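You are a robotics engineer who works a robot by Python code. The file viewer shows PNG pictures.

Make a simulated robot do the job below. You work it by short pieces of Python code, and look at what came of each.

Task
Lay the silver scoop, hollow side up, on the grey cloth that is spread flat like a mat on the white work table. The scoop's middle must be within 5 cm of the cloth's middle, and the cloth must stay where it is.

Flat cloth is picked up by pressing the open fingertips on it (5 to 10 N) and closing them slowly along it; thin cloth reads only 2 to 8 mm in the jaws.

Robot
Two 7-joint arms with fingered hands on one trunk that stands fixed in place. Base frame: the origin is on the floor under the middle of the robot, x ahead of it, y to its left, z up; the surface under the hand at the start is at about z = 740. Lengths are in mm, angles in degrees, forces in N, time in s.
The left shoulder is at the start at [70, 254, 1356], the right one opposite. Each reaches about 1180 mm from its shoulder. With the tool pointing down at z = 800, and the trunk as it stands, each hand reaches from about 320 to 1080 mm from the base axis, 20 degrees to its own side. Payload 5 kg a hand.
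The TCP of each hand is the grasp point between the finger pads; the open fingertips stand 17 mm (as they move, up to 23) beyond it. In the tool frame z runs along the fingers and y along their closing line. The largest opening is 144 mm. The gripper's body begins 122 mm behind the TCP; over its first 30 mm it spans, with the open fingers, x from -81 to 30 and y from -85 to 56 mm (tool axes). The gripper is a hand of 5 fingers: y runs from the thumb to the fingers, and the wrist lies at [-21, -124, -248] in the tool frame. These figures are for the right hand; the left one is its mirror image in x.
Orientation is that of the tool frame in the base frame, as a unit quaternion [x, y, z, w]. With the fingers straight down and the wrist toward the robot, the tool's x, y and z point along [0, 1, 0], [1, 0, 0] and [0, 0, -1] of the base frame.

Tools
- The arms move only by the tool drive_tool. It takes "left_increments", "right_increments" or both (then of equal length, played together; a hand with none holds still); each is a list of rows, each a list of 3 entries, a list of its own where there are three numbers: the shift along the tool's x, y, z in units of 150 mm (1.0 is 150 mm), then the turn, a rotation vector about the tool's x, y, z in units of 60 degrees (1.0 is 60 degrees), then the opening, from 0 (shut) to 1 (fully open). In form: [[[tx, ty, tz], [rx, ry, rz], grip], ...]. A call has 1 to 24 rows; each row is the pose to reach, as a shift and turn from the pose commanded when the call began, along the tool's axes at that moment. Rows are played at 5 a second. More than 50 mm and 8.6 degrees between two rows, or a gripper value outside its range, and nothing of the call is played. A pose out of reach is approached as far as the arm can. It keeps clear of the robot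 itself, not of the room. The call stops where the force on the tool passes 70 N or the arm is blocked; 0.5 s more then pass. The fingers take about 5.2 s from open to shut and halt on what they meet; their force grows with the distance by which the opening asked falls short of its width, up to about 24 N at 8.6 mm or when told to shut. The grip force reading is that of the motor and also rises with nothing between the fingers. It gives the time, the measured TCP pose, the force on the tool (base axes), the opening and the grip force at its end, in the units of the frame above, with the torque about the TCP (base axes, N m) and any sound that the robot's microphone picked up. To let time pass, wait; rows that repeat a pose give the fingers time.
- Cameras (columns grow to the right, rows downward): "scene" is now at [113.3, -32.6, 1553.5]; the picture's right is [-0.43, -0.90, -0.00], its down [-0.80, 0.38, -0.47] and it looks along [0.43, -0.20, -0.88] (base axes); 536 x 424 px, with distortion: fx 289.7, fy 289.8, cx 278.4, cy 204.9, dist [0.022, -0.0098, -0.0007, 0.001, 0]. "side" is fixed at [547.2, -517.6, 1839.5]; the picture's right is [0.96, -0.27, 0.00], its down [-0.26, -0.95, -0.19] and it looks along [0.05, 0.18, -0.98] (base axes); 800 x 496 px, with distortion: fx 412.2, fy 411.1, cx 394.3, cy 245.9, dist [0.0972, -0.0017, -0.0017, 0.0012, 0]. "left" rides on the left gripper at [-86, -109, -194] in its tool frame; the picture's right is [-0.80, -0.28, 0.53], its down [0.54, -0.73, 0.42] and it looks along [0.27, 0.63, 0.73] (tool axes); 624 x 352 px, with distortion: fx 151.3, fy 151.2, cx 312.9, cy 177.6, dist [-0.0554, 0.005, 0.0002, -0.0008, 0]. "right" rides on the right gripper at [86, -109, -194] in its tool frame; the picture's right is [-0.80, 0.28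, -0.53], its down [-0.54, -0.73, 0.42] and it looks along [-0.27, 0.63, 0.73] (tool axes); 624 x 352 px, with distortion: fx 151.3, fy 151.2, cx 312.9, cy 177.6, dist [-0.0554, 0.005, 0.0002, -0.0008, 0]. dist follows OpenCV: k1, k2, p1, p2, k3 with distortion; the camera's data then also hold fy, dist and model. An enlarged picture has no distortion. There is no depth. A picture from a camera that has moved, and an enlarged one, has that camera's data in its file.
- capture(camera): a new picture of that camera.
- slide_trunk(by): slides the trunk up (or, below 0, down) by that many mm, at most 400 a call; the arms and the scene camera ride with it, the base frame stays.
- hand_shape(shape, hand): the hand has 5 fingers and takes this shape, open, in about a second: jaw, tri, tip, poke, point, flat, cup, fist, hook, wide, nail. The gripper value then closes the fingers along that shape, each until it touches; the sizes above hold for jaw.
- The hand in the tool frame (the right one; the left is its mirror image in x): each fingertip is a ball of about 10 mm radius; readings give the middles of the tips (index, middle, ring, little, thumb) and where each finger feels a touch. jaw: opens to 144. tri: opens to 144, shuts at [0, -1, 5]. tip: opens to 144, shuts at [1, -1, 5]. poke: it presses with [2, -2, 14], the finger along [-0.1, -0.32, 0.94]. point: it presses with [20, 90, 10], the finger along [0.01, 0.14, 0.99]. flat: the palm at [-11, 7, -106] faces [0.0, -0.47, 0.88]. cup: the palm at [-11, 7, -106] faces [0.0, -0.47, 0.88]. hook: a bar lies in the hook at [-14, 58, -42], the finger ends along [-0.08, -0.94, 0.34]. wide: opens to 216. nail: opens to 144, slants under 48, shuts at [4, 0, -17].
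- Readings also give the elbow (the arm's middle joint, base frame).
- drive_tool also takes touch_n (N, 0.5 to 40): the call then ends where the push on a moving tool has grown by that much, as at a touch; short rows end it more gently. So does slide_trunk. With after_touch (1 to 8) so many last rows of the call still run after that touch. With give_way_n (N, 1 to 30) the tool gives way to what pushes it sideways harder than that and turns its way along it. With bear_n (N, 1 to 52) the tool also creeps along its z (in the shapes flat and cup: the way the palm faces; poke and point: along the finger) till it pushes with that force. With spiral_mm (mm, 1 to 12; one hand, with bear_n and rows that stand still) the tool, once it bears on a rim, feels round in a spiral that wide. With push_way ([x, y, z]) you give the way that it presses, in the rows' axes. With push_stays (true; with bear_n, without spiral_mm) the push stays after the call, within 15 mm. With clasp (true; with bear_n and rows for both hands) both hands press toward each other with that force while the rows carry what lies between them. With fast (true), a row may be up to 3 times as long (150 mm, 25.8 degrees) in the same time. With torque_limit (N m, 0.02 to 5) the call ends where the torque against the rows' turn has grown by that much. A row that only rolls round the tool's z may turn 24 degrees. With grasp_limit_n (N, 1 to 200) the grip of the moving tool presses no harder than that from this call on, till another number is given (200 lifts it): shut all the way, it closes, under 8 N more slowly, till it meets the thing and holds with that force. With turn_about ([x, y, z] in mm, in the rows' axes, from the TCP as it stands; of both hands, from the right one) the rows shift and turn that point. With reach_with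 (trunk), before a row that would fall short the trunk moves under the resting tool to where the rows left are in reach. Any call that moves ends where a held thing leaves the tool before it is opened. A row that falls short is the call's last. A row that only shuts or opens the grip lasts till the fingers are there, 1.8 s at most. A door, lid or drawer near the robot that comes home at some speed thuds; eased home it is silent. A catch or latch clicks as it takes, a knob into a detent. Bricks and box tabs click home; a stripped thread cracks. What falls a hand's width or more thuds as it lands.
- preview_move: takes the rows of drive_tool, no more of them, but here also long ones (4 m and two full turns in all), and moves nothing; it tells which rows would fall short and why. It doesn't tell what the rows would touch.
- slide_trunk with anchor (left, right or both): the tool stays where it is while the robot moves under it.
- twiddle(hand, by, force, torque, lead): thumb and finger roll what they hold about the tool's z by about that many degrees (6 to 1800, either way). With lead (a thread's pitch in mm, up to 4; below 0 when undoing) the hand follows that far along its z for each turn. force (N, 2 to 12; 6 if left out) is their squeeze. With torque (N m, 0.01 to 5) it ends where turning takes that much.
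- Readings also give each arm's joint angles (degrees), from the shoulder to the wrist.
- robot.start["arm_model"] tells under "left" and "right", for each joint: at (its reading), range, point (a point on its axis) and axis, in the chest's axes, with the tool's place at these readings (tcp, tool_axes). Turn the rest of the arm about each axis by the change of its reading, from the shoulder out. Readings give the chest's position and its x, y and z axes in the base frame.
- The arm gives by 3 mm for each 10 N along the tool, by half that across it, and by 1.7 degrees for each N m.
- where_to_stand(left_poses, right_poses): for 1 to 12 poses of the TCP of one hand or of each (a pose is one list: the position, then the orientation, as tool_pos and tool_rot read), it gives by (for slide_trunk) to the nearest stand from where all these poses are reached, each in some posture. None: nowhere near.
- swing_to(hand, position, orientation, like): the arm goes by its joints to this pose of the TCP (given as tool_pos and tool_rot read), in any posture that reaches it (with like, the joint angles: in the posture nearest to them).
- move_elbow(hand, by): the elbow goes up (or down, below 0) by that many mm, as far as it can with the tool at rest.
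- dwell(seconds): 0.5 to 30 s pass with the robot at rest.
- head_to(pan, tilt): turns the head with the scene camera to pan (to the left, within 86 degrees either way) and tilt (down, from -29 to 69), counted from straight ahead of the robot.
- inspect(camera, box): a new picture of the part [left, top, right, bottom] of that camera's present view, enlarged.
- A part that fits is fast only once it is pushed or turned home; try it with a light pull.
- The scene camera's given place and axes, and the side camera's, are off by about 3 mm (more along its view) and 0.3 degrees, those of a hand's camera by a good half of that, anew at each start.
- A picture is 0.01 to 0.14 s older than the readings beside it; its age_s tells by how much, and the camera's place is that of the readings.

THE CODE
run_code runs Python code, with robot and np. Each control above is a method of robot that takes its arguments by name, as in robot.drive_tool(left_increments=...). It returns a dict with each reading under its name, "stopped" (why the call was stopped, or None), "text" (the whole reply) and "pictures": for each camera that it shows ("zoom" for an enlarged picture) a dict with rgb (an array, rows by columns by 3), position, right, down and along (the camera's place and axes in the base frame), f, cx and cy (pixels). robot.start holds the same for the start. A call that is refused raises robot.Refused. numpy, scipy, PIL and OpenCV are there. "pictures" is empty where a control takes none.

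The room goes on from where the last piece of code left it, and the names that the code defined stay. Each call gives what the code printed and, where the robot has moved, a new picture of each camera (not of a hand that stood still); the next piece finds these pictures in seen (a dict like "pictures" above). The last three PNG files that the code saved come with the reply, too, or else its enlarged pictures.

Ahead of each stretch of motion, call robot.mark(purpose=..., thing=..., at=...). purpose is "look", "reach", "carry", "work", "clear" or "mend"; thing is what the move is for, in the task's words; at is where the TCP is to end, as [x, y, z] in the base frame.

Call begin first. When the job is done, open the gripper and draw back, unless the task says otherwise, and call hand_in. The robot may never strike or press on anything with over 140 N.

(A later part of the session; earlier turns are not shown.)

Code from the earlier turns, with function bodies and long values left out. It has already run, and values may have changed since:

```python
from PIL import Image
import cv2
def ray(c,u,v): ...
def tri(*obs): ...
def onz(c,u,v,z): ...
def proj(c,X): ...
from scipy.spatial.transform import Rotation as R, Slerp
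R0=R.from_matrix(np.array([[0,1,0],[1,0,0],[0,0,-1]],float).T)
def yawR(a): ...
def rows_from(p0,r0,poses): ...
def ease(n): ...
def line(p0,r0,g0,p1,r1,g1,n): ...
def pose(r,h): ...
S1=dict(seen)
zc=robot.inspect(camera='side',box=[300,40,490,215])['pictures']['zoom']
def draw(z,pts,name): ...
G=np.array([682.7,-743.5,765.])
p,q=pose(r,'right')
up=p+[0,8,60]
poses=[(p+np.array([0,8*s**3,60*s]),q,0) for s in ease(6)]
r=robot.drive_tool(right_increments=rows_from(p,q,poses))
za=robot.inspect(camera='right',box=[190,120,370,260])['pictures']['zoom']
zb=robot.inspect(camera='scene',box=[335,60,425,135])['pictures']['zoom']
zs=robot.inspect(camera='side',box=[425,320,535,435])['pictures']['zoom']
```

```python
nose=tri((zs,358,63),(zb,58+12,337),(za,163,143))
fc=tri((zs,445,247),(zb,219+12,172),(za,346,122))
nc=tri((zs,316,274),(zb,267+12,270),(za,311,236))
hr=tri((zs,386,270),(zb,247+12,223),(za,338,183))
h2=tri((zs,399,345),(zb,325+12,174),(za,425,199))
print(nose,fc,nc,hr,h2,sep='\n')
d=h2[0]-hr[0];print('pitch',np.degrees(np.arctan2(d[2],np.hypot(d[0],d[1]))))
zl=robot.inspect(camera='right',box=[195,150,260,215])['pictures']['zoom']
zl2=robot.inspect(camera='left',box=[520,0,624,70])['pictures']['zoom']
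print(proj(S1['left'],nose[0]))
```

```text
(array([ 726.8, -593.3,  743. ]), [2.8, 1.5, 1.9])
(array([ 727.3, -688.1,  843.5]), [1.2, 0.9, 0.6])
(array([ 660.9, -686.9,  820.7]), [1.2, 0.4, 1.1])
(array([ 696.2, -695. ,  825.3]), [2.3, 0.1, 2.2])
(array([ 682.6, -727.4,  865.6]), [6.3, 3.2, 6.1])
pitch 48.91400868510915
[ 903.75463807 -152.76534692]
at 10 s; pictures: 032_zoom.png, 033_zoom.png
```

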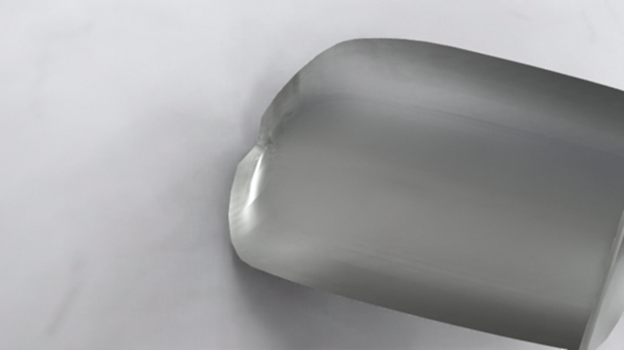

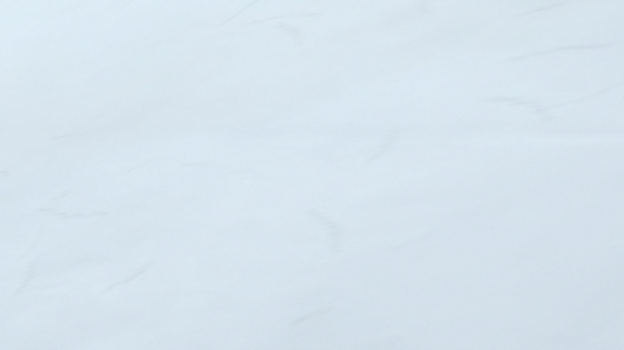

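```python
r=robot.dwell(seconds=1.5)
print({k:v for k,v in r.items() if k.startswith('right') or k=='time'})
```

```text
{'time': 11.2, 'right_tool_pos': [681.3, -735.3, 824.4], 'right_tool_rot': [0.795, 0.607, -0.002, -0.001], 'right_wrist_force': [-0.6, -0.6, -0.5], 'right_mean force': [0.04, -0.06, -0.49], 'right_moment': [-0.01, 0.05, 0.01], 'right_opening': 1.2, 'right_grip_force': 23.9, 'right_shape': 'jaw', 'right_fingertips': [[9.5, 7.4, 6.5], [-16.2, 4.3, 3.0], [-37.5, 6.2, -1.7], [-60.2, 6.1, -17.3], [2.3, -5.4, 0.9]], 'right_touch': [[11.6, 11.2, -16.9], None, None, None, [2.1, -7.1, -26.7]], 'right_joint angles': [4.9, 57.5, -2.4, 81.5, 50.2, -51.9, 12.1], 'right_elbow': [128.0, -648.8, 1109.0]}
at 11 s; pictures: scene, side
```

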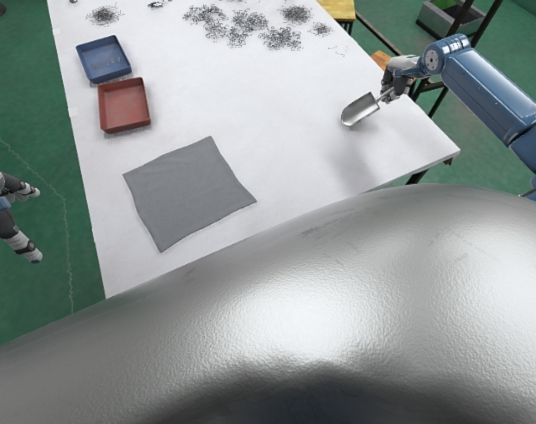

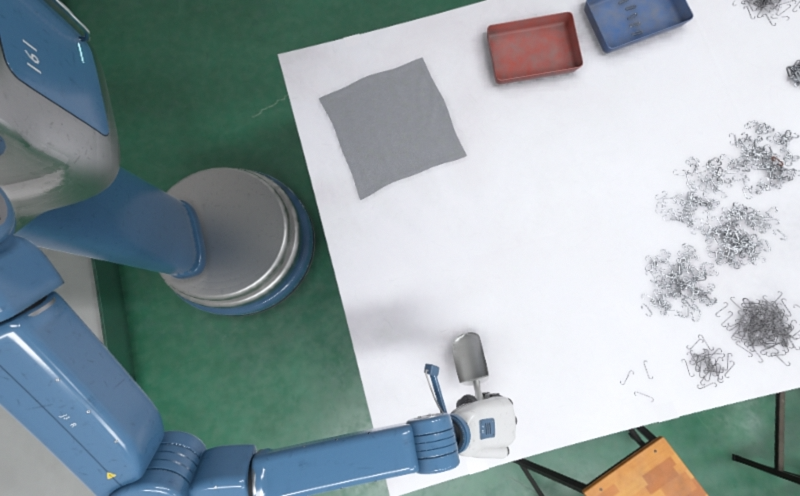

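```python
za=robot.inspect(camera='right',box=[190,120,370,260])['pictures']['zoom']
zb=robot.inspect(camera='scene',box=[335,60,425,135])['pictures']['zoom']
zs=robot.inspect(camera='side',box=[425,320,535,435])['pictures']['zoom']
```

```text
at 11 s; pictures: 036_zoom.png, 037_zoom.png, 038_zoom.png
```

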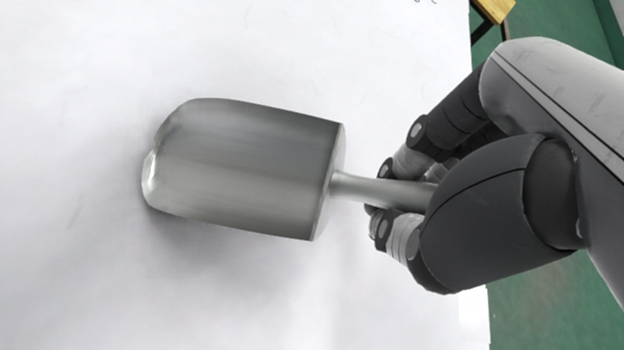

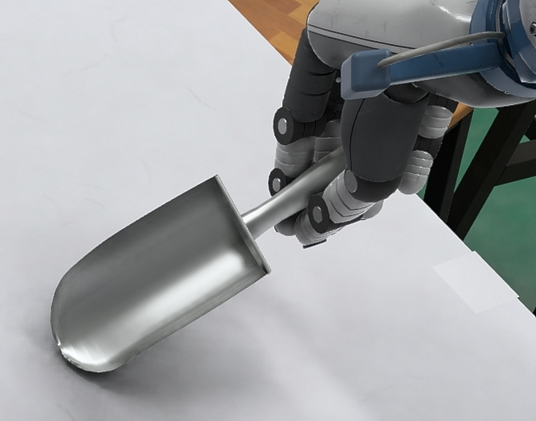

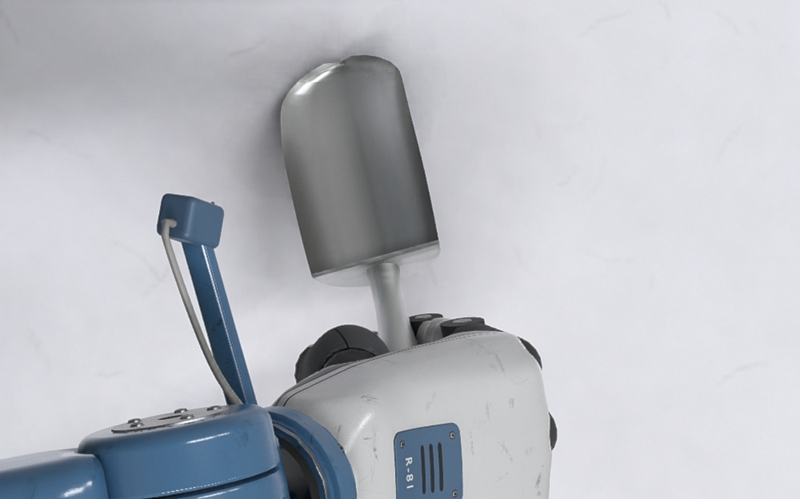

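```python
p,q=pose(r,'right')
nose=tri((zs,341,62),(zb,60+12,346),(za,154,150))[0];print(nose)
piv=p+q.apply([7,2,-22]);d=piv-nose;L=np.linalg.norm(d);h=np.array([d[0],d[1],0]);h0=np.linalg.norm(h);h/=h0
dz=761.5-p[2]
poses=[]
for s in ease(9):
    zz=d[2]+dz*s
    poses.append((p+h*(np.sqrt(L*L-zz*zz)-h0)+[0,0,dz*s],q,0))
endp=poses[-1][0];print(endp)
poses.append((endp,q,0.33))
robot.mark(purpose='mend',thing='silver scoop',at=endp.round(1).tolist())
r=robot.drive_tool(right_increments=rows_from(p,q,poses))
def show(r): print({k:v for k,v in r.items() if (k.startswith('right') or not k.startswith(('left','text','pictures','chest','trunk','head')))})
show(r)
def zooms():
    global za,zb,zs
    za=robot.inspect(camera='right',box=[180,120,370,260])['pictures']['zoom']
    zb=robot.inspect(camera='scene',box=[335,70,425,140])['pictures']['zoom']
    zs=robot.inspect(camera='side',box=[425,320,535,435])['pictures']['zoom']
zooms()
```

```text
[ 718.1 -589.8  744.5]
[ 674.81454776 -762.72601873  761.5       ]
{'stopped': None, 'time': 14.7, 'right_tool_pos': [675.5, -761.9, 763.0], 'right_tool_rot': [0.795, 0.607, 0.0, 0.0], 'right_wrist_force': [0.6, -0.7, 0.4], 'right_moment': [-0.01, -0.01, -0.02], 'right_opening': 48.7, 'right_grip_force': 0.0, 'right_shape': 'jaw', 'right_fingertips': [[8.9, 33.6, 4.9], [-16.4, 33.7, 5.8], [-38.3, 34.2, -0.2], [-59.4, 36.7, -16.5], [-0.1, -36.3, 4.3]], 'right_joint angles': [6.3, 54.5, -4.2, 72.6, 52.1, -45.6, 4.9], 'right_elbow': [132.6, -634.4, 1087.0], "right joints allow a turn about the tool's z of": [140.0, -70.0]}
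at 15 s; pictures: scene, right, side, 040_zoom.png, 041_zoom.png, 042_zoom.png
```

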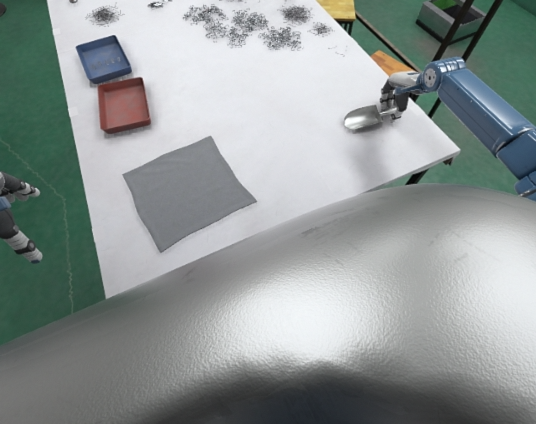

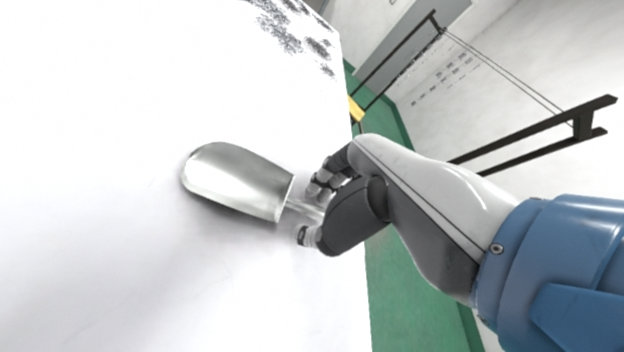

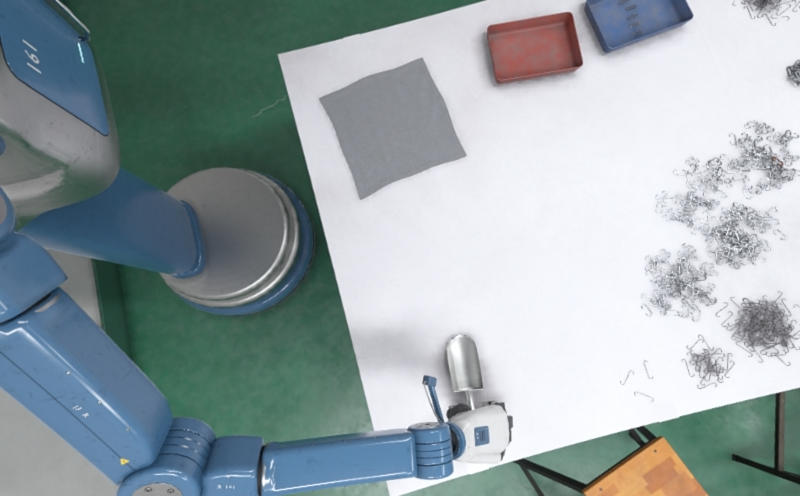

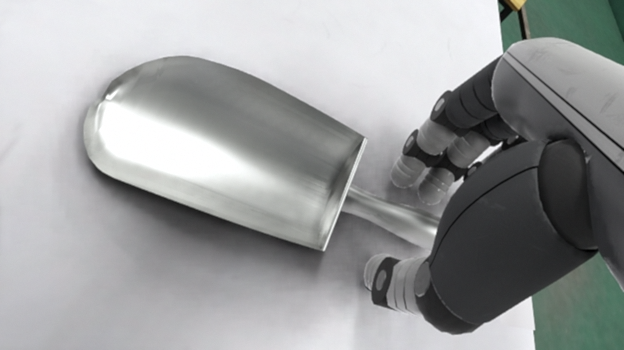

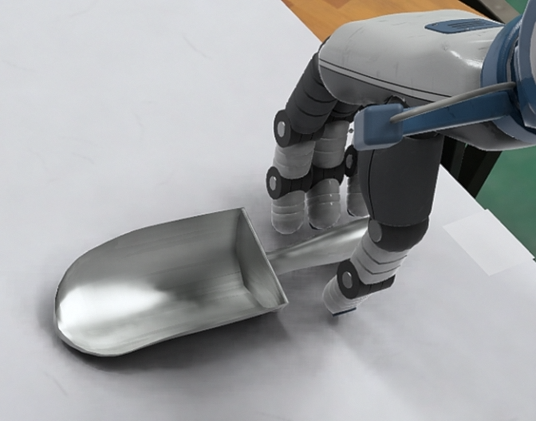

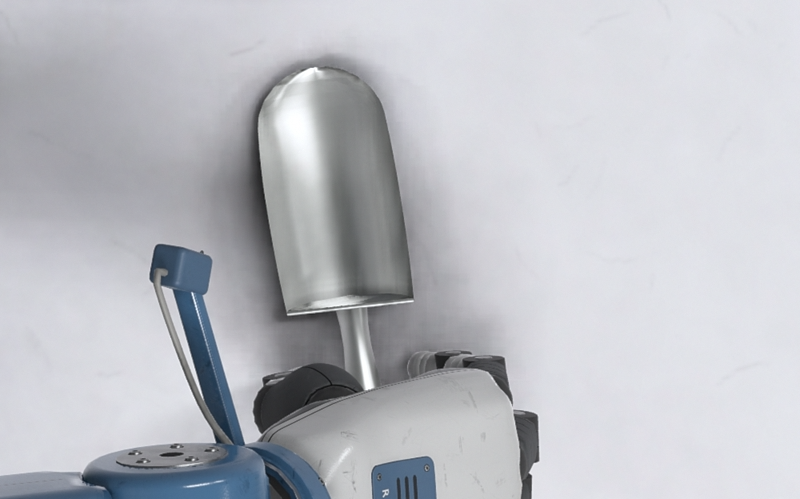

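```python
fc=tri((zs,413,301),(zb,243+12,208),(za,366,138))
nc=tri((zs,287,315),(zb,287+12,303),(za,325,251))
nose=tri((zs,317,67),(zb,56+12,305),(za,104,97))
print(fc,nc,nose)
w=fc[0]-nc[0];print('width',np.linalg.norm(w),'roll',np.degrees(np.arcsin(w[2]/np.linalg.norm(w))),'yaw',np.degrees(np.arctan2(w[1],w[0])))
# rim curves: intersect side-view rays with the curve in the other views
def rimpts(pa,ca,curve,cb):
    curve=np.array(curve,float);t=np.linspace(0,len(curve)-1,300)
    cu=np.interp(t,range(len(curve)),curve[:,0]);cv=np.interp(t,range(len(curve)),curve[:,1])
    out=[]
    for u_,v_ in pa:
        p1,d1=ray(ca,u_,v_);best=None
        for a,b in zip(cu,cv):
            p2,d2=ray(cb,a,b);nn=np.cross(d1,d2);e=abs((p2-p1)@nn)/np.linalg.norm(nn)
            if best is None or e<best[0]:best=(e,a,b)
        out.append(tri((ca,u_,v_),(cb,best[1],best[2]))[0])
    return np.array(out)
far_s=[(412,295),(408,255),(402,205),(395,160),(387,120)]
near_s=[(286,308),(278,270),(269,220),(262,175),(258,135)]
print(rimpts(far_s,zs,[(364,137),(320,111),(280,90),(240,70),(210,59),(185,56),(160,59),(130,71)],za))
print(rimpts(near_s,zs,[(323,251),(280,239),(230,223),(180,205),(140,190),(110,178),(92,162)],za))
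print(rimpts(far_s,zs,[(255,208),(220,213),(180,221),(140,231),(110,246),(85,264)],zb))
print(rimpts(near_s,zs,[(299,304),(260,316),(210,328),(170,341),(135,354),(110,356),(85,346)],zb))
zz=robot.inspect(camera='right',box=[235,160,320,232])['pictures']['zoom']
zz2=robot.inspect(camera='scene',box=[340,98,392,138])['pictures']['zoom']
```

```text
(array([ 713.6, -721. ,  780.2]), [0.5, 1.1, 1.4]) (array([ 645.7, -712.9,  764.4]), [1.1, 0.7, 1.7]) (array([ 703.5, -587.8,  756.9]), [1.5, 5.4, 5.3])
width 70.18304638586159 roll 13.010263643847669 yaw -6.802841408749248
[[ 713.2 -716.8  783.9]
 [ 717.6 -695.8  783.8]
 [ 722.8 -669.6  782.3]
 [ 726.7 -645.4  781. ]
 [ 730.1 -624.   774.9]]
[[ 645.8 -707.8  765.4]
 [ 647.6 -687.5  763.3]
 [ 650.8 -660.3  761.1]
 [ 654.2 -635.5  760.8]
 [ 659.  -614.   756. ]]
[[ 714.1 -717.6  778.9]
 [ 718.3 -696.4  780. ]
 [ 723.3 -669.9  779.7]
 [ 727.  -645.7  779. ]
 [ 731.3 -624.7  767.4]]
[[ 646.  -708.2  763.3]
 [ 647.6 -687.4  763.3]
 [ 650.5 -659.8  764.5]
 [ 654.  -635.3  762.8]
 [ 658.9 -614.   756.7]]
at 15 s; pictures: 044_zoom.png, 045_zoom.png
```

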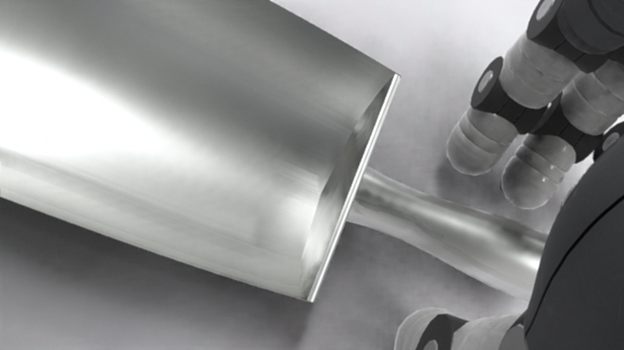

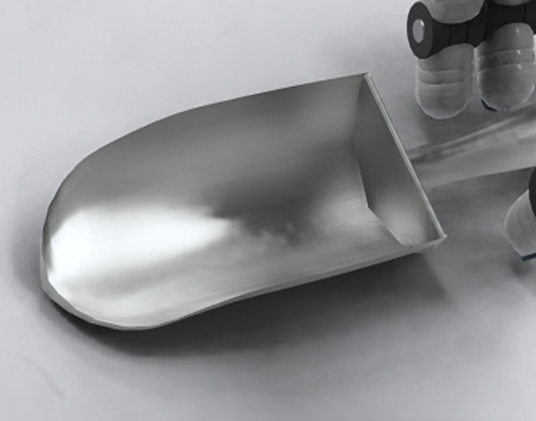

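```python
O=(fc[0]+nc[0])/2
ey=w/np.linalg.norm(w);a=np.radians(6.9);ex=np.array([np.sin(a),np.cos(a),0]);ex-=ey*(ex@ey);ex/=np.linalg.norm(ex);ez=np.cross(ey,ex)
print(O,ex,ey,ez)
def onplane(c,u,v,X0,nn):
    p_,d_=ray(c,u,v);return p_+d_*((X0-p_)@nn)/(d_@nn)
sc=zz2['f']/zb['f'];print(sc)
for u_,v_ in [(366,74),(362,79),(358,100),(357,120),(358,140),(360,160),(364,185),(368,207),(385,229),(405,245),(446,237)]:
    X=onplane(zz2,u_+12*sc,v_,O+2*ex,ex);print((u_,v_),((X-O)@ey).round(1),((X-O)@ez).round(1),X.round(1))
print('hand cam')
for u_,v_ in [(399,76),(392,76),(372,100),(350,132),(330,170),(317,203),(305,245),(302,280),(311,301)]:
    X=onplane(zz,u_,v_,O+2*ex,ex);print((u_,v_),((X-O)@ey).round(1),((X-O)@ez).round(1),X.round(1))
Image.fromarray(cv2.resize(zz2['rgb'][50:280,300:536],None,fx=3.5,fy=3.5,interpolation=cv2.INTER_CUBIC)).save('z0.png')
```

```text
[ 679.65 -716.95  772.3 ] [ 1.18538540e-01  9.92949382e-01 -3.71954483e-04] [ 0.96747012 -0.11541249  0.22512559] [-0.22349539  0.02704591  0.97432968]
1.7267134314627415
(366, 74) 33.1 1.5 [ 711.6 -718.7  781.2]
(362, 79) 33.4 -1.8 [ 712.6 -718.9  778. ]
(358, 100) 29.6 -9.2 [ 710.6 -718.6  770. ]
(357, 120) 24.9 -14.8 [ 707.3 -718.2  763.5]
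(358, 140) 19.4 -19.3 [ 703.  -717.7  757.9]
(360, 160) 13.5 -23.3 [ 698.2 -717.2  752.7]
(364, 185) 5.5 -27.4 [ 691.4 -716.3  746.8]
(368, 207) -1.7 -30.9 [ 685.2 -715.6  741.9]
(385, 229) -13.6 -27.1 [ 672.8 -714.1  742.9]
(405, 245) -24.8 -20.2 [ 660.4 -712.6  747. ]
(446, 237) -36.8 3.5 [ 643.5 -710.6  767.4]
hand cam
(399, 76) 31.3 11.8 [ 707.6 -718.3  790.8]
(392, 76) 33.4 4.5 [ 711.2 -718.7  784.2]
(372, 100) 28.1 -7.6 [ 708.8 -718.4  771.3]
(350, 132) 19.2 -19.0 [ 702.7 -717.7  758.1]
(330, 170) 6.8 -25.3 [ 692.1 -716.4  749.2]
(317, 203) -4.6 -25.0 [ 681.  -715.1  746.9]
(305, 245) -18.7 -19.3 [ 666.1 -713.3  749.3]
(302, 280) -29.6 -7.3 [ 652.9 -711.7  758.5]
(311, 301) -35.3 9.3 [ 643.7 -710.6  773.5]
at 15 s; pictures: z0.png
```

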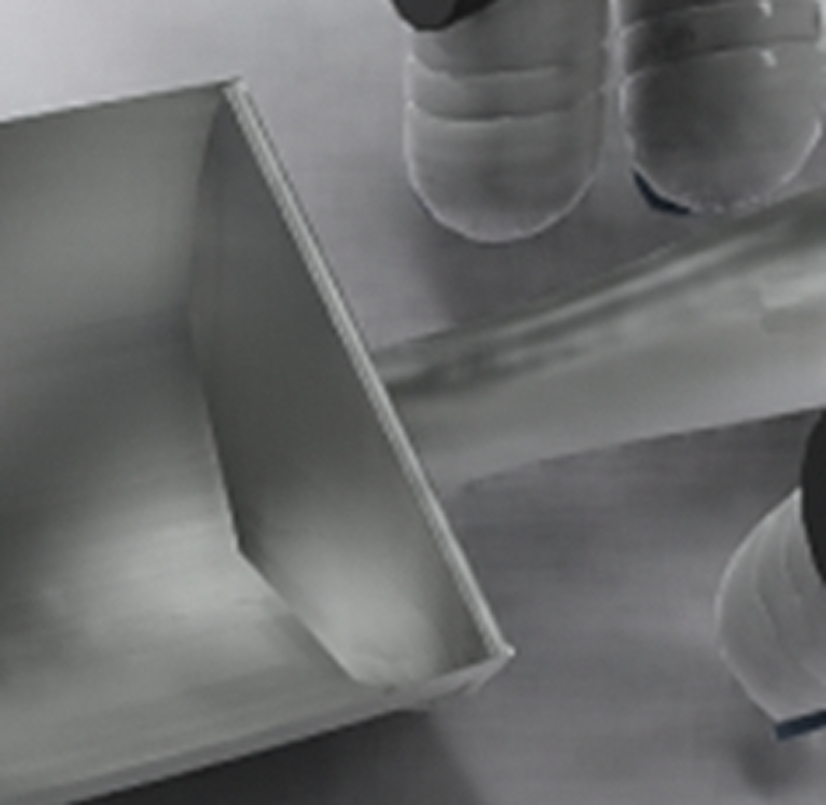

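```python
p,q=pose(r,'right')
def gR(yaw,tilt): return R.from_euler('z',yaw,degrees=True)*R.from_euler('y',tilt,degrees=True)*R0
Q=gR(-10.4,22);print(Q.as_matrix().T.round(3))
pinch=np.array([720,-669.4,768.]);G2=pinch-Q.apply([0,-0.5,5]);print(G2)
def bez(Ps,s):
    Ps=[np.array(x,float) for x in Ps]
    while len(Ps)>1: Ps=[a+(b-a)*s for a,b in zip(Ps[:-1],Ps[1:])]
    return Ps[0]
n=14
Sl=Slerp([0,1],R.concatenate([q,Q]))
ctrl=[p,p+[0,0,80],G2-Q.apply([0,0,75]),G2]
def sm(x): x=min(max(x,0),1);return x*x*(3-2*x)
poses=[(bez(ctrl,s),Sl(sm((i+1)/n/0.85)),0.33+(0.22-0.33)*sm(((i+1)/n-0.2)/0.5)) for i,s in enumerate(ease(n))]
# scoop model
sec=np.array([(35,0),(31,-9.5),(26,-15.5),(20,-20.5),(14,-24.5),(6,-28.5),(0,-31)])
t=np.linspace(0,6,30);sy=np.interp(t,range(7),sec[:,0]);sz=np.interp(t,range(7),sec[:,1])
a=np.radians(8.4);ax=np.array([np.sin(a),np.cos(a),0])
M=[O+ax*s+ey*sg*y*(1+min(s,55)/55*0.06)+ez*z for s in range(0,120,2) for sg in (1,-1) for y,z in zip(sy,sz)]
M+=[O+ey*y for y in range(-35,36,2)]
M+=[O-ax*s+[0,0,-7]+11*(np.cos(b)*ey+np.sin(b)*ez) for s in range(0,88,3) for b in np.linspace(0,6.28,16)]
M=np.array(M)
for pp,qq,g in poses:
    hw=g*72+10
    T=np.array([[9,hw,5],[-16,hw,6],[-39,hw,0],[-60,hw+3,-17],[0,-hw-1,4]])
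    W=pp+qq.apply(T)
    print(pp.round(0),round(g,2),[round(float(np.linalg.norm(M-x,axis=1).min()-10)) for x in W],round(W[:,2].min()-10))
rows=rows_from(p,q,poses)
print(robot.preview_move(right_increments=rows)['text'])
Q3=gR(5.5,22)
print(robot.preview_move(right_increments=rows+rows_from(p,q,[(G2+[0,0,50],Q,0),([722,-330,840],gR(-3,22),0),([722,50,820],Q3,0),([722,50,775],Q3,0),([745,30,900],Q3,0)]))['text'])
```

```text
[[ 0.181  0.984  0.   ]
 [ 0.912 -0.167 -0.375]
 [-0.368  0.068 -0.927]]
[ 722.29823758 -669.82180553  772.44861598]
[ 676. -762.  766.] 0.33 [16, 14, 11, 24, 11] 750
[ 676. -761.  776.] 0.33 [17, 14, 12, 28, 12] 759
[ 678. -759.  788.] 0.33 [21, 18, 19, 35, 16] 770
[ 683. -753.  801.] 0.32 [24, 26, 29, 44, 23] 782
[ 690. -744.  813.] 0.3 [22, 36, 39, 54, 31] 792
[ 699. -732.  821.] 0.28 [25, 35, 48, 64, 37] 799
[ 709. -718.  824.] 0.26 [29, 30, 47, 70, 41] 801
[ 718. -704.  822.] 0.24 [29, 28, 38, 64, 43] 799
[ 725. -691.  815.] 0.22 [26, 25, 31, 54, 35] 791
[ 728. -681.  806.] 0.22 [22, 21, 25, 44, 26] 781
[ 728. -675.  794.] 0.22 [18, 18, 20, 35, 19] 769
[ 726. -671.  783.] 0.22 [17, 17, 18, 28, 15] 758
[ 723. -670.  775.] 0.22 [16, 16, 17, 25, 16] 750
[ 722. -670.  772.] 0.22 [17, 16, 16, 24, 16] 747
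every row is in reach
right fingertips at the last pose, as now bent (base frame): [[753.0, -666.0, 754.0], [748.0, -691.0, 753.0], [746.0, -714.0, 758.0], [751.0, -736.0, 773.0], [688.0, -663.0, 781.0]]
every row is in reach
right fingertips at the last pose, as now bent (base frame): [[774.0, 42.0, 882.0], [776.0, 17.0, 881.0], [780.0, -6.0, 886.0], [791.0, -26.0, 901.0], [710.0, 27.0, 909.0]]
at 15 s; pictures: scene, side
```

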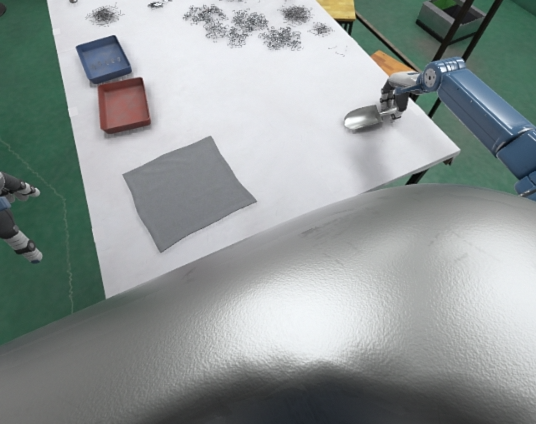

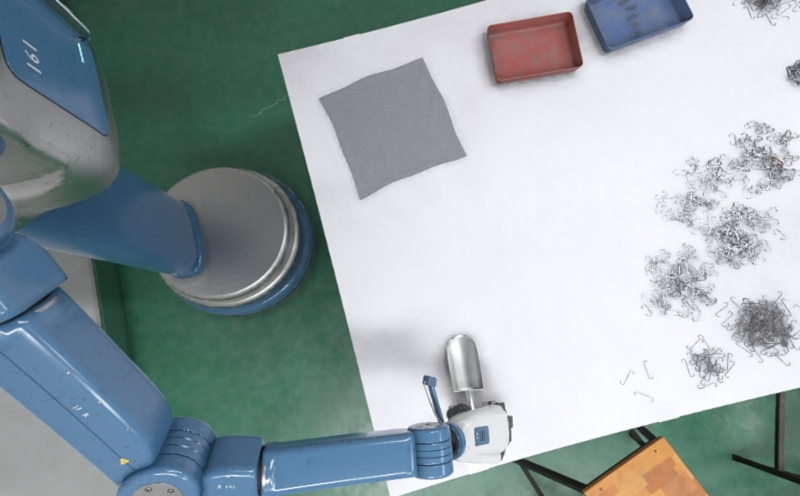

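```python
robot.mark(purpose='mend',thing='silver scoop',at=G2.round(1).tolist())
poses=[(bez(ctrl,s),Sl(sm((i+1)/n/0.85)),0.33+(0.19-0.33)*sm(((i+1)/n-0.2)/0.5)) for i,s in enumerate(ease(n))]
r=robot.drive_tool(right_increments=rows_from(p,q,poses))
show(r)
za=robot.inspect(camera='right',box=[220,140,390,290])['pictures']['zoom']
zb=robot.inspect(camera='scene',box=[325,70,415,140])['pictures']['zoom']
p,q=pose(r,'right')
for t_ in r['right_fingertips']:
    x=p+q.apply(t_);print(x.round(1),round(float(np.linalg.norm(M-x,axis=1).min()-10),1))
```

```text
{'stopped': None, 'time': 18.0, 'right_tool_pos': [722.2, -669.7, 771.3], 'right_tool_rot': [0.755, 0.628, -0.12, -0.148], 'right_wrist_force': [0.3, 0.4, 0.9], 'right_moment': [-0.02, 0.01, -0.03], 'right_opening': 26.9, 'right_grip_force': 0.0, 'right_shape': 'jaw', 'right_fingertips': [[8.9, 24.9, 6.6], [-15.9, 24.0, 5.3], [-38.8, 23.9, -0.4], [-60.9, 27.2, -17.1], [0.1, -24.9, 3.9]], 'right_joint angles': [31.9, 46.8, -19.8, 59.6, 49.6, -72.1, 0.8], 'right_elbow': [272.9, -586.7, 1097.2], "right joints allow a turn about the tool's z of": [100.0, -40.0]}
[ 744.1 -664.7  755.9] 16.3
[ 739.2 -689.   757.3] 14.9
[ 737.  -711.9  762.6] 14.5
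[ 742.1 -735.4  776.7] 22.2
[ 698.1 -665.1  777. ] 13.7
at 18 s; pictures: scene, right, side, 050_zoom.png, 051_zoom.png
```

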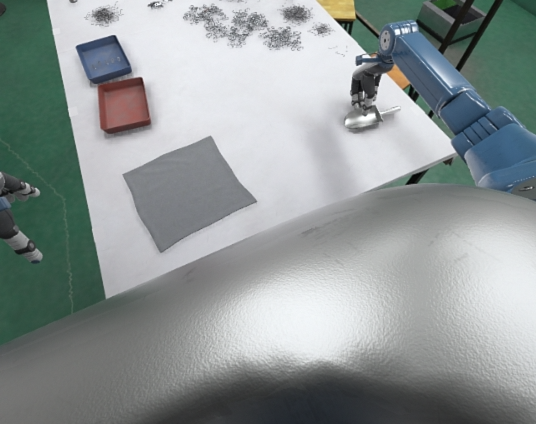

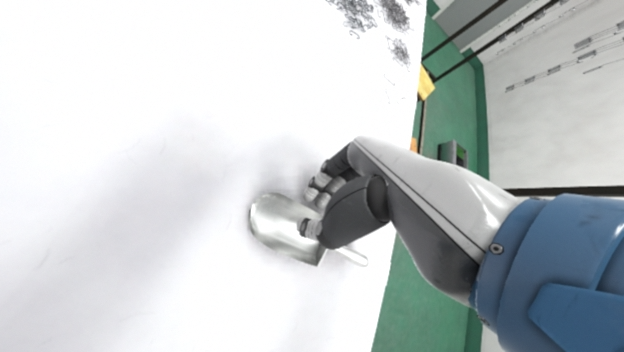

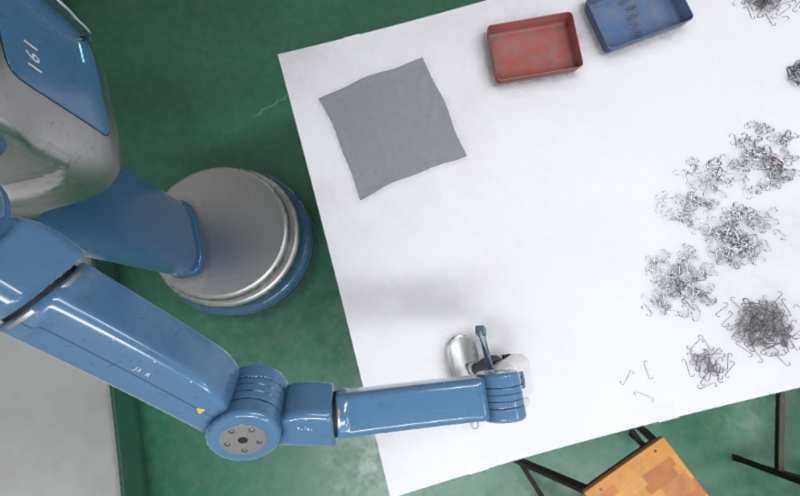

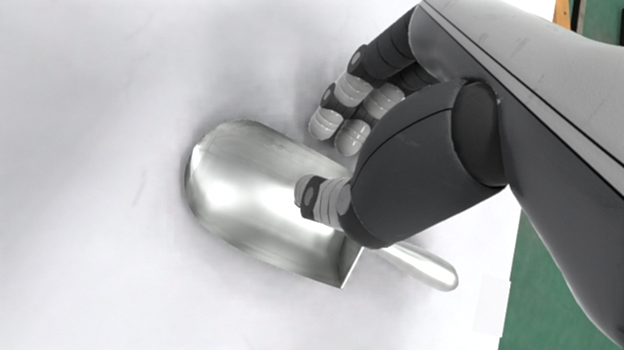

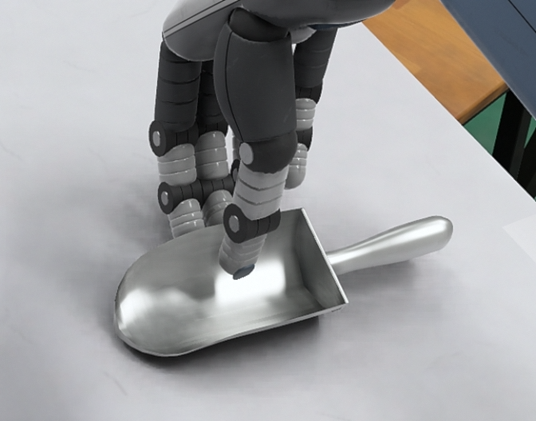

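```python
r=robot.drive_tool(right_increments=[[[0,0,0],[0,0,0],0.0]])
show(r)
za=robot.inspect(camera='right',box=[220,140,390,290])['pictures']['zoom']
zb=robot.inspect(camera='scene',box=[325,70,415,140])['pictures']['zoom']
```

```text
{'stopped': None, 'time': 19.5, 'right_tool_pos': [723.0, -670.1, 771.8], 'right_tool_rot': [0.755, 0.628, -0.12, -0.148], 'right_wrist_force': [-0.3, 0.1, 0.4], 'right_mean force': [-0.16, -0.08, 0.09], 'right_moment': [0.03, 0.0, 0.05], 'right_opening': 0.2, 'right_grip_force': 24.3, 'right_shape': 'jaw', 'right_fingertips': [[9.7, 9.3, 4.4], [-15.7, 9.0, 5.0], [-39.8, 8.4, 0.3], [-61.3, 8.3, -16.8], [0.9, -7.4, 4.3]], 'right_touch': [[9.8, 1.5, 6.0], [-14.9, 1.4, 4.7], [-39.7, -1.5, 2.3], None, [0.1, -0.2, 4.9]], 'right_joint angles': [31.9, 46.8, -19.8, 59.5, 49.7, -72.1, 0.7], 'right_elbow': [272.8, -586.6, 1095.7], "right joints allow a turn about the tool's z of": [100.0, -40.0]}
at 19 s; pictures: scene, right, side, 054_zoom.png, 055_zoom.png
```

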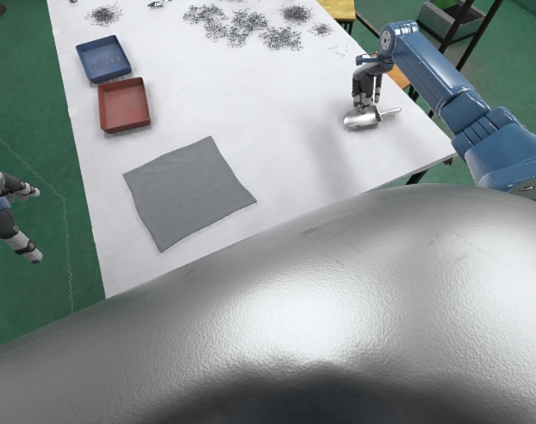

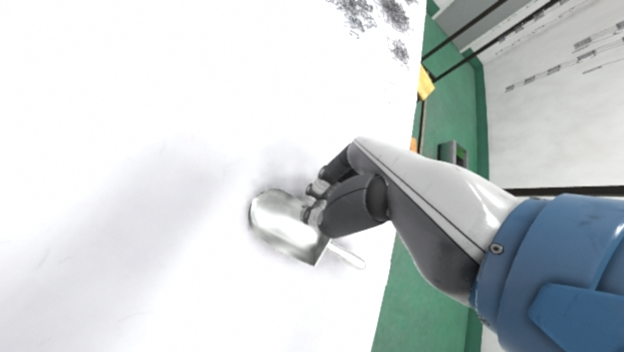

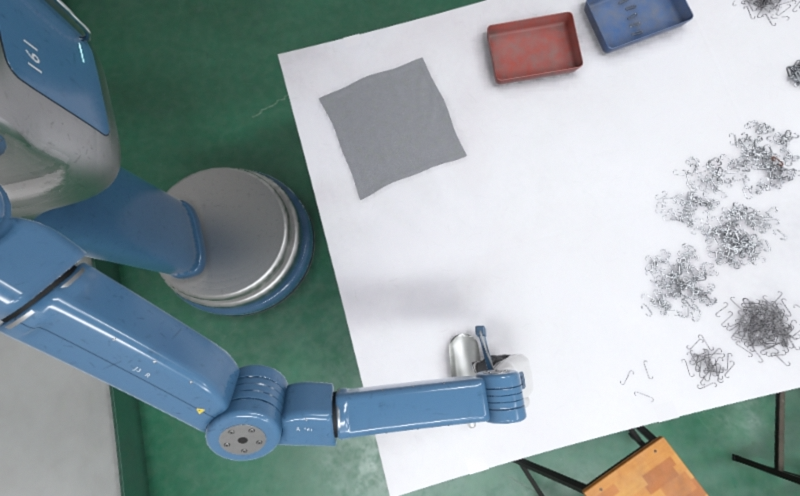

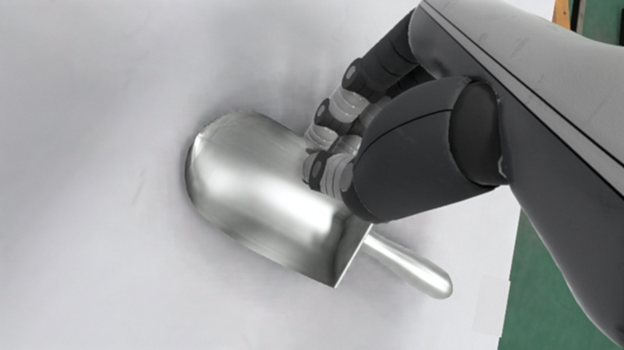

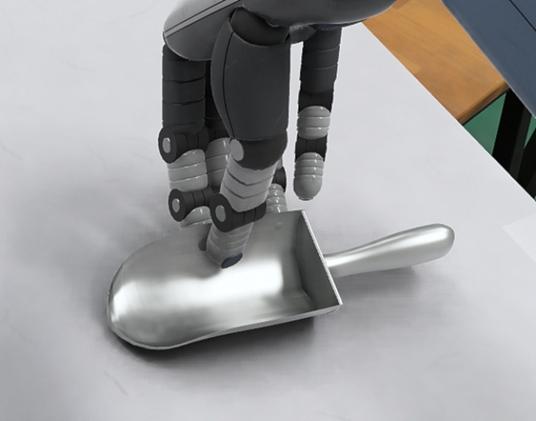

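```python
p,q=pose(r,'right');Pg=p.copy();Qg=q;za_g=za;zb_g=zb
up=p+[0,8,35]
robot.mark(purpose='carry',thing='silver scoop',at=up.round(1).tolist())
poses=[(p+np.array([0,8*s**3,35*s]),q,0) for s in ease(5)]
r=robot.drive_tool(right_increments=rows_from(p,q,poses))
show(r)
za=robot.inspect(camera='right',box=[220,140,390,290])['pictures']['zoom']
zb=robot.inspect(camera='scene',box=[325,70,415,140])['pictures']['zoom']
```

```text
{'stopped': None, 'time': 21.0, 'right_tool_pos': [722.4, -661.2, 805.3], 'right_tool_rot': [0.755, 0.628, -0.12, -0.148], 'right_wrist_force': [-0.4, -0.8, -1.5], 'right_moment': [0.01, -0.01, 0.03], 'right_opening': 0.1, 'right_grip_force': 23.8, 'right_shape': 'jaw', 'right_fingertips': [[9.0, 8.6, 6.2], [-14.9, 9.2, 3.6], [-38.7, 6.7, 0.4], [-61.3, 8.3, -16.8], [0.9, -7.4, 4.3]], 'right_touch': [[10.9, 2.0, 4.4], [-13.5, 0.9, 5.1], [-38.5, -2.2, 1.2], None, [1.2, 0.3, 4.2]], 'right_joint angles': [31.6, 48.4, -19.1, 64.4, 50.0, -75.5, 3.3], 'right_elbow': [267.8, -597.0, 1099.7], "right joints allow a turn about the tool's z of": [110.0, -50.0]}
at 21 s; pictures: scene, right, side, 058_zoom.png, 059_zoom.png
```

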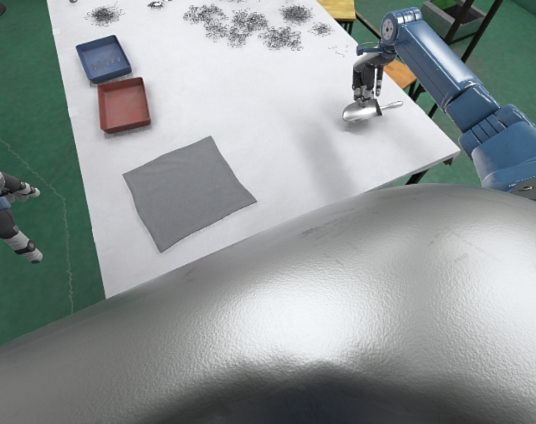

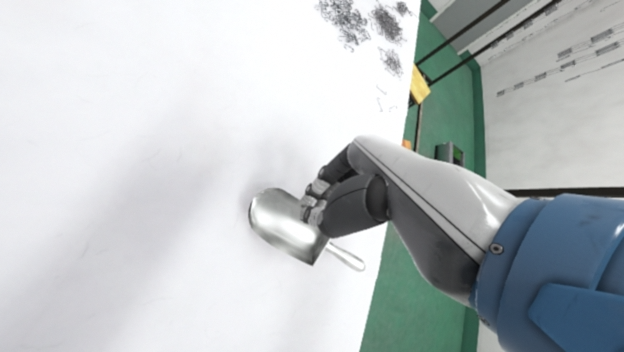

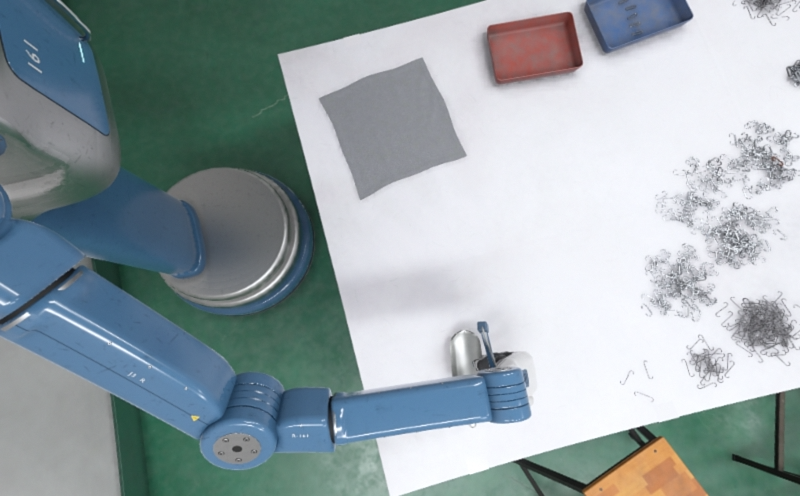

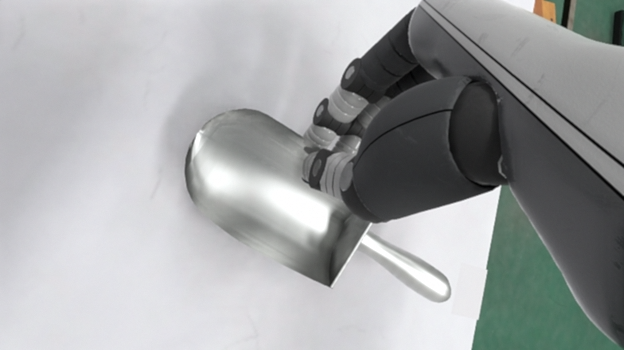

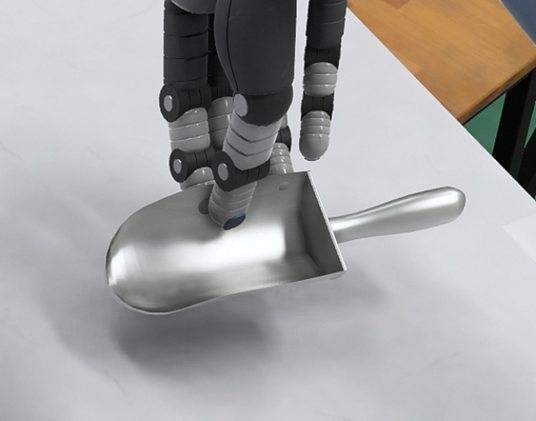

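```python
p,q=pose(r,'right')
Q3=gR(10,22);T=np.array([723,47.5,790.])
n=22
v=np.array([sm((i+0.5)/5)*sm((n-i-0.5)/7) for i in range(n)]);ss=np.cumsum(v)/v.sum()
ctrl=[p,p+[0,90,35],T+[0,-50,65],T]
tt=np.linspace(0,1,400);B=np.array([bez(ctrl,x) for x in tt]);al=np.r_[0,np.cumsum(np.linalg.norm(np.diff(B,axis=0),axis=1))]
Sl=Slerp([0,1],R.concatenate([q,Q3]))
poses=[(bez(ctrl,np.interp(s*al[-1],al,tt)),Sl(min(s,1)),0) for s in ss]
print(np.linalg.norm(np.diff([p]+[x[0] for x in poses],axis=0),axis=1).round(0),[round(x[0][2]) for x in poses])
rows=rows_from(p,q,poses)
pv=robot.preview_move(right_increments=rows)['text'];print(pv)
if pv.startswith('every row is in reach'):
    robot.mark(purpose='carry',thing='silver scoop',at=[723,47.5,775])
    r=robot.drive_tool(right_increments=rows)
    show(r)
    za=robot.inspect(camera='right',box=[220,140,390,290])['pictures']['zoom']
    zl=robot.inspect(camera='left',box=[350,50,600,235])['pictures']['zoom']
    zs=robot.inspect(camera='side',box=[300,40,490,215])['pictures']['zoom']
```

```text
[ 1. 10. 22. 35. 44. 45. 45. 45. 45. 45. 45. 45. 45. 45. 45. 44. 40. 32.
 22. 13.  5.  1.] [806, 809, 814, 819, 824, 828, 831, 833, 834, 835, 835, 835, 833, 831, 828, 823, 817, 809, 801, 794, 791, 790]
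every row is in reach
right fingertips at the last pose, as now bent (base frame): [[726.0, 57.0, 779.0], [731.0, 33.0, 780.0], [735.0, 10.0, 785.0], [746.0, -11.0, 801.0], [713.0, 46.0, 787.0]]
{'stopped': None, 'time': 26.5, 'right_tool_pos': [721.8, 45.4, 788.1], 'right_tool_rot': [0.63, 0.753, -0.146, -0.12], 'right_wrist_force': [0.9, -0.1, -1.5], 'right_moment': [0.03, -0.03, 0.0], 'right_opening': 0.1, 'right_grip_force': 24.0, 'right_shape': 'jaw', 'right_fingertips': [[9.0, 8.4, 5.1], [-15.7, 7.5, 4.7], [-39.0, 5.7, -1.0], [-61.3, 8.3, -16.8], [1.1, -7.9, 2.8]], 'right_touch': [[9.1, 1.8, 4.9], [-14.6, 1.1, 4.7], [-38.4, -2.4, 0.8], None, [1.0, -0.2, 3.8]], 'right_joint angles': [40.1, 6.3, -49.1, 78.2, 24.2, -88.9, 35.6], 'right_elbow': [390.8, -278.6, 1011.8], "right joints allow a turn about the tool's z of": [70.0, -100.0]}
at 27 s; pictures: scene, right, side, 063_zoom.png, 064_zoom.png, 065_zoom.png
```

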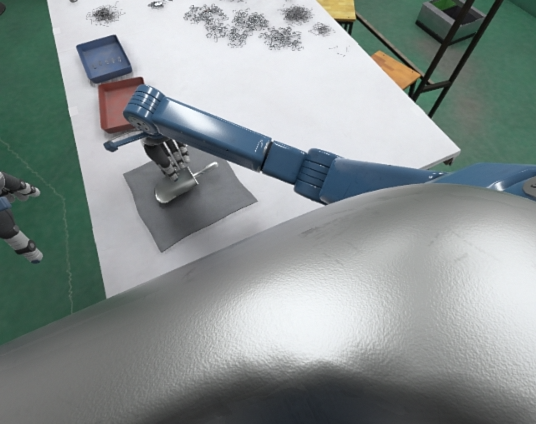

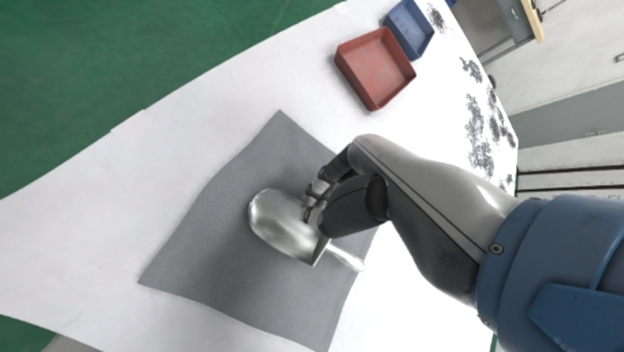

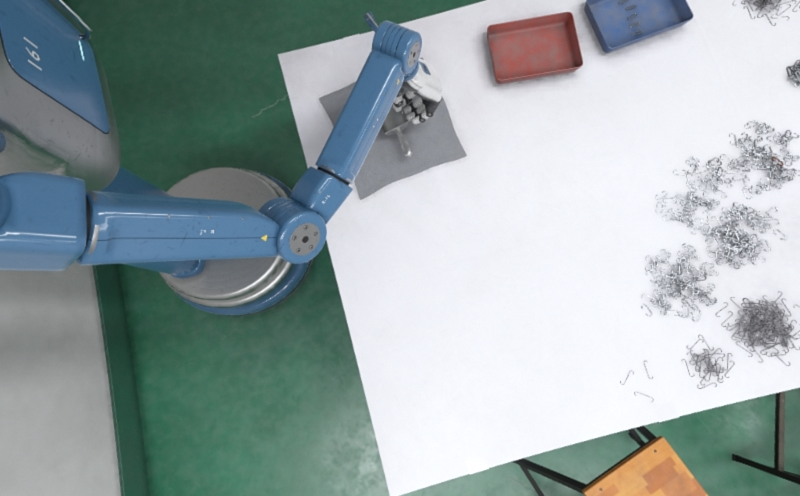

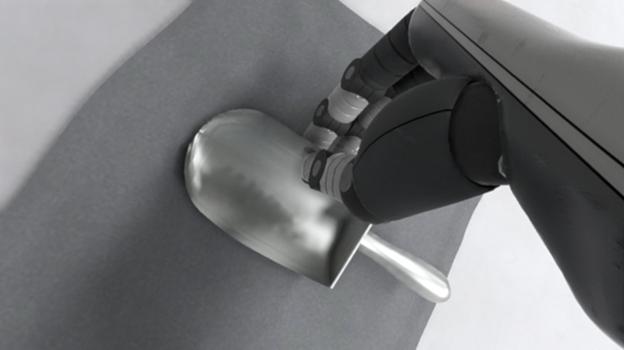

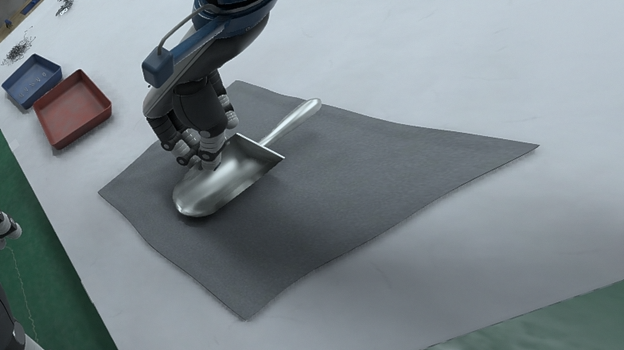

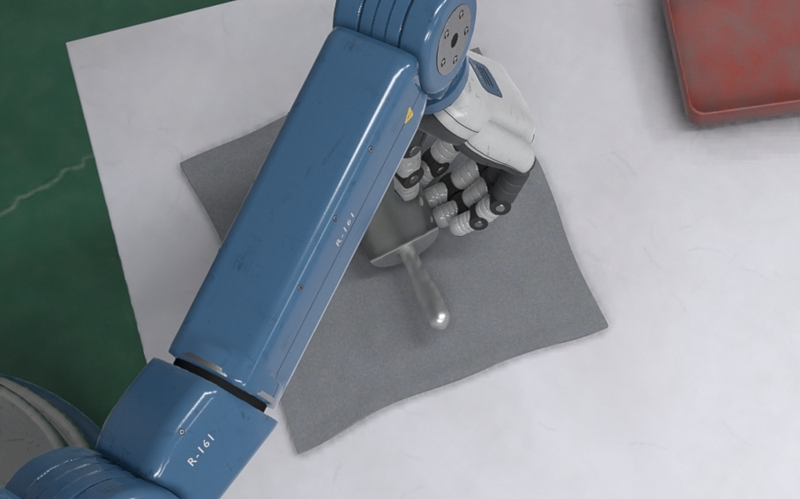

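```python
b=tri((zs,439,319),(zl,312,106),(za,435,287))
nc=tri((zs,370,262),(zl,285,158),(za,332,289))
fc=tri((zs,438,227),(zl,237,133))
no=tri((zl,178,209),(za,200,131))
print(b,nc,fc,no)
d=no[0]-b[0];d/=np.linalg.norm(d);print('middle',(no[0]+b[0]-11*d)/2)
cl=[tri((zc,181,163),(zl,246,320)),tri((zc,479,47),(zl,98,192)),tri((zc,608,326),(zl,237,80)),tri((zc,298,453),(zl,539,145))]
print(cl,np.mean([c[0] for c in cl],0))
```

```text
(array([705. , -89.1, 788. ]), [0.8, 1.6, 0.9]) (array([659.1, -15.9, 784.9]), [0.6, 1.2, 1.2]) (array([727.1,  -5.4, 798.7]), [0.9, 0.9]) (array([683.9, 118.9, 766.9]), [0.1, 0.1])
middle [695.00227839   9.45573906 778.00227839]
[(array([509.6, 154.1, 746.8]), [1.2, 1.2]), (array([829.3, 197.2, 746.3]), [1.6, 1.6]), (array([ 865.1, -123.1,  747.5]), [1.3, 1.3]), (array([ 546.5, -165.9,  748.1]), [0.5, 0.5])] [687.625  15.575 747.175]
at 27 s; pictures: none, as the robot has not moved
```

```python
p,q=pose(r,'right')
offs=[(-1.5,2,-2.5),(-3,4,-6),(-3,4,-9),(-3,4,-11.5),(-3,4,-13.5),(-3,4,-15)]
robot.mark(purpose='carry',thing='silver scoop',at=(p+offs[-1]).round(1).tolist())
r=robot.drive_tool(right_increments=rows_from(p,q,[(p+o,q,0) for o in offs]),touch_n=2.5)
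show(r)
za=robot.inspect(camera='right',box=[220,140,390,290])['pictures']['zoom']
zl=robot.inspect(camera='left',box=[395,75,500,170])['pictures']['zoom']
zb=robot.inspect(camera='scene',box=[140,145,235,215])['pictures']['zoom']
```

```text
{'stopped': "stopped in row 6 (right hand): the force on the tool changed by as much as was asked; the commanded pose now lies on the row's line, as far along as the tool got", 'time': 28.6, 'right_tool_pos': [718.5, 51.6, 773.6], 'right_tool_rot': [0.63, 0.753, -0.147, -0.123], 'right_wrist_force': [0.0, -1.0, 0.7], 'right_moment': [0.04, -0.01, 0.03], 'right_opening': 0.1, 'right_grip_force': 23.7, 'right_shape': 'jaw', 'right_fingertips': [[9.0, 8.4, 5.1], [-15.7, 7.5, 4.7], [-38.5, 6.0, -0.7], [-61.3, 8.3, -16.8], [1.1, -7.9, 2.8]], 'right_touch': [[9.8, 1.9, 5.3], [-15.5, 1.5, 4.6], [-38.2, -2.2, 0.5], None, [0.7, -0.8, 3.2]], 'right_joint angles': [39.5, 5.7, -49.4, 77.0, 23.6, -87.7, 35.7], 'right_elbow': [383.1, -274.5, 1006.8], "right joints allow a turn about the tool's z of": [70.0, -90.0], 'stopped in row 6 (right hand)': "the force on the tool changed by as much as was asked; the commanded pose now lies on the row's line, as far along as the tool got"}
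at 29 s; pictures: scene, right, side, 068_zoom.png, 069_zoom.png, 070_zoom.png
```

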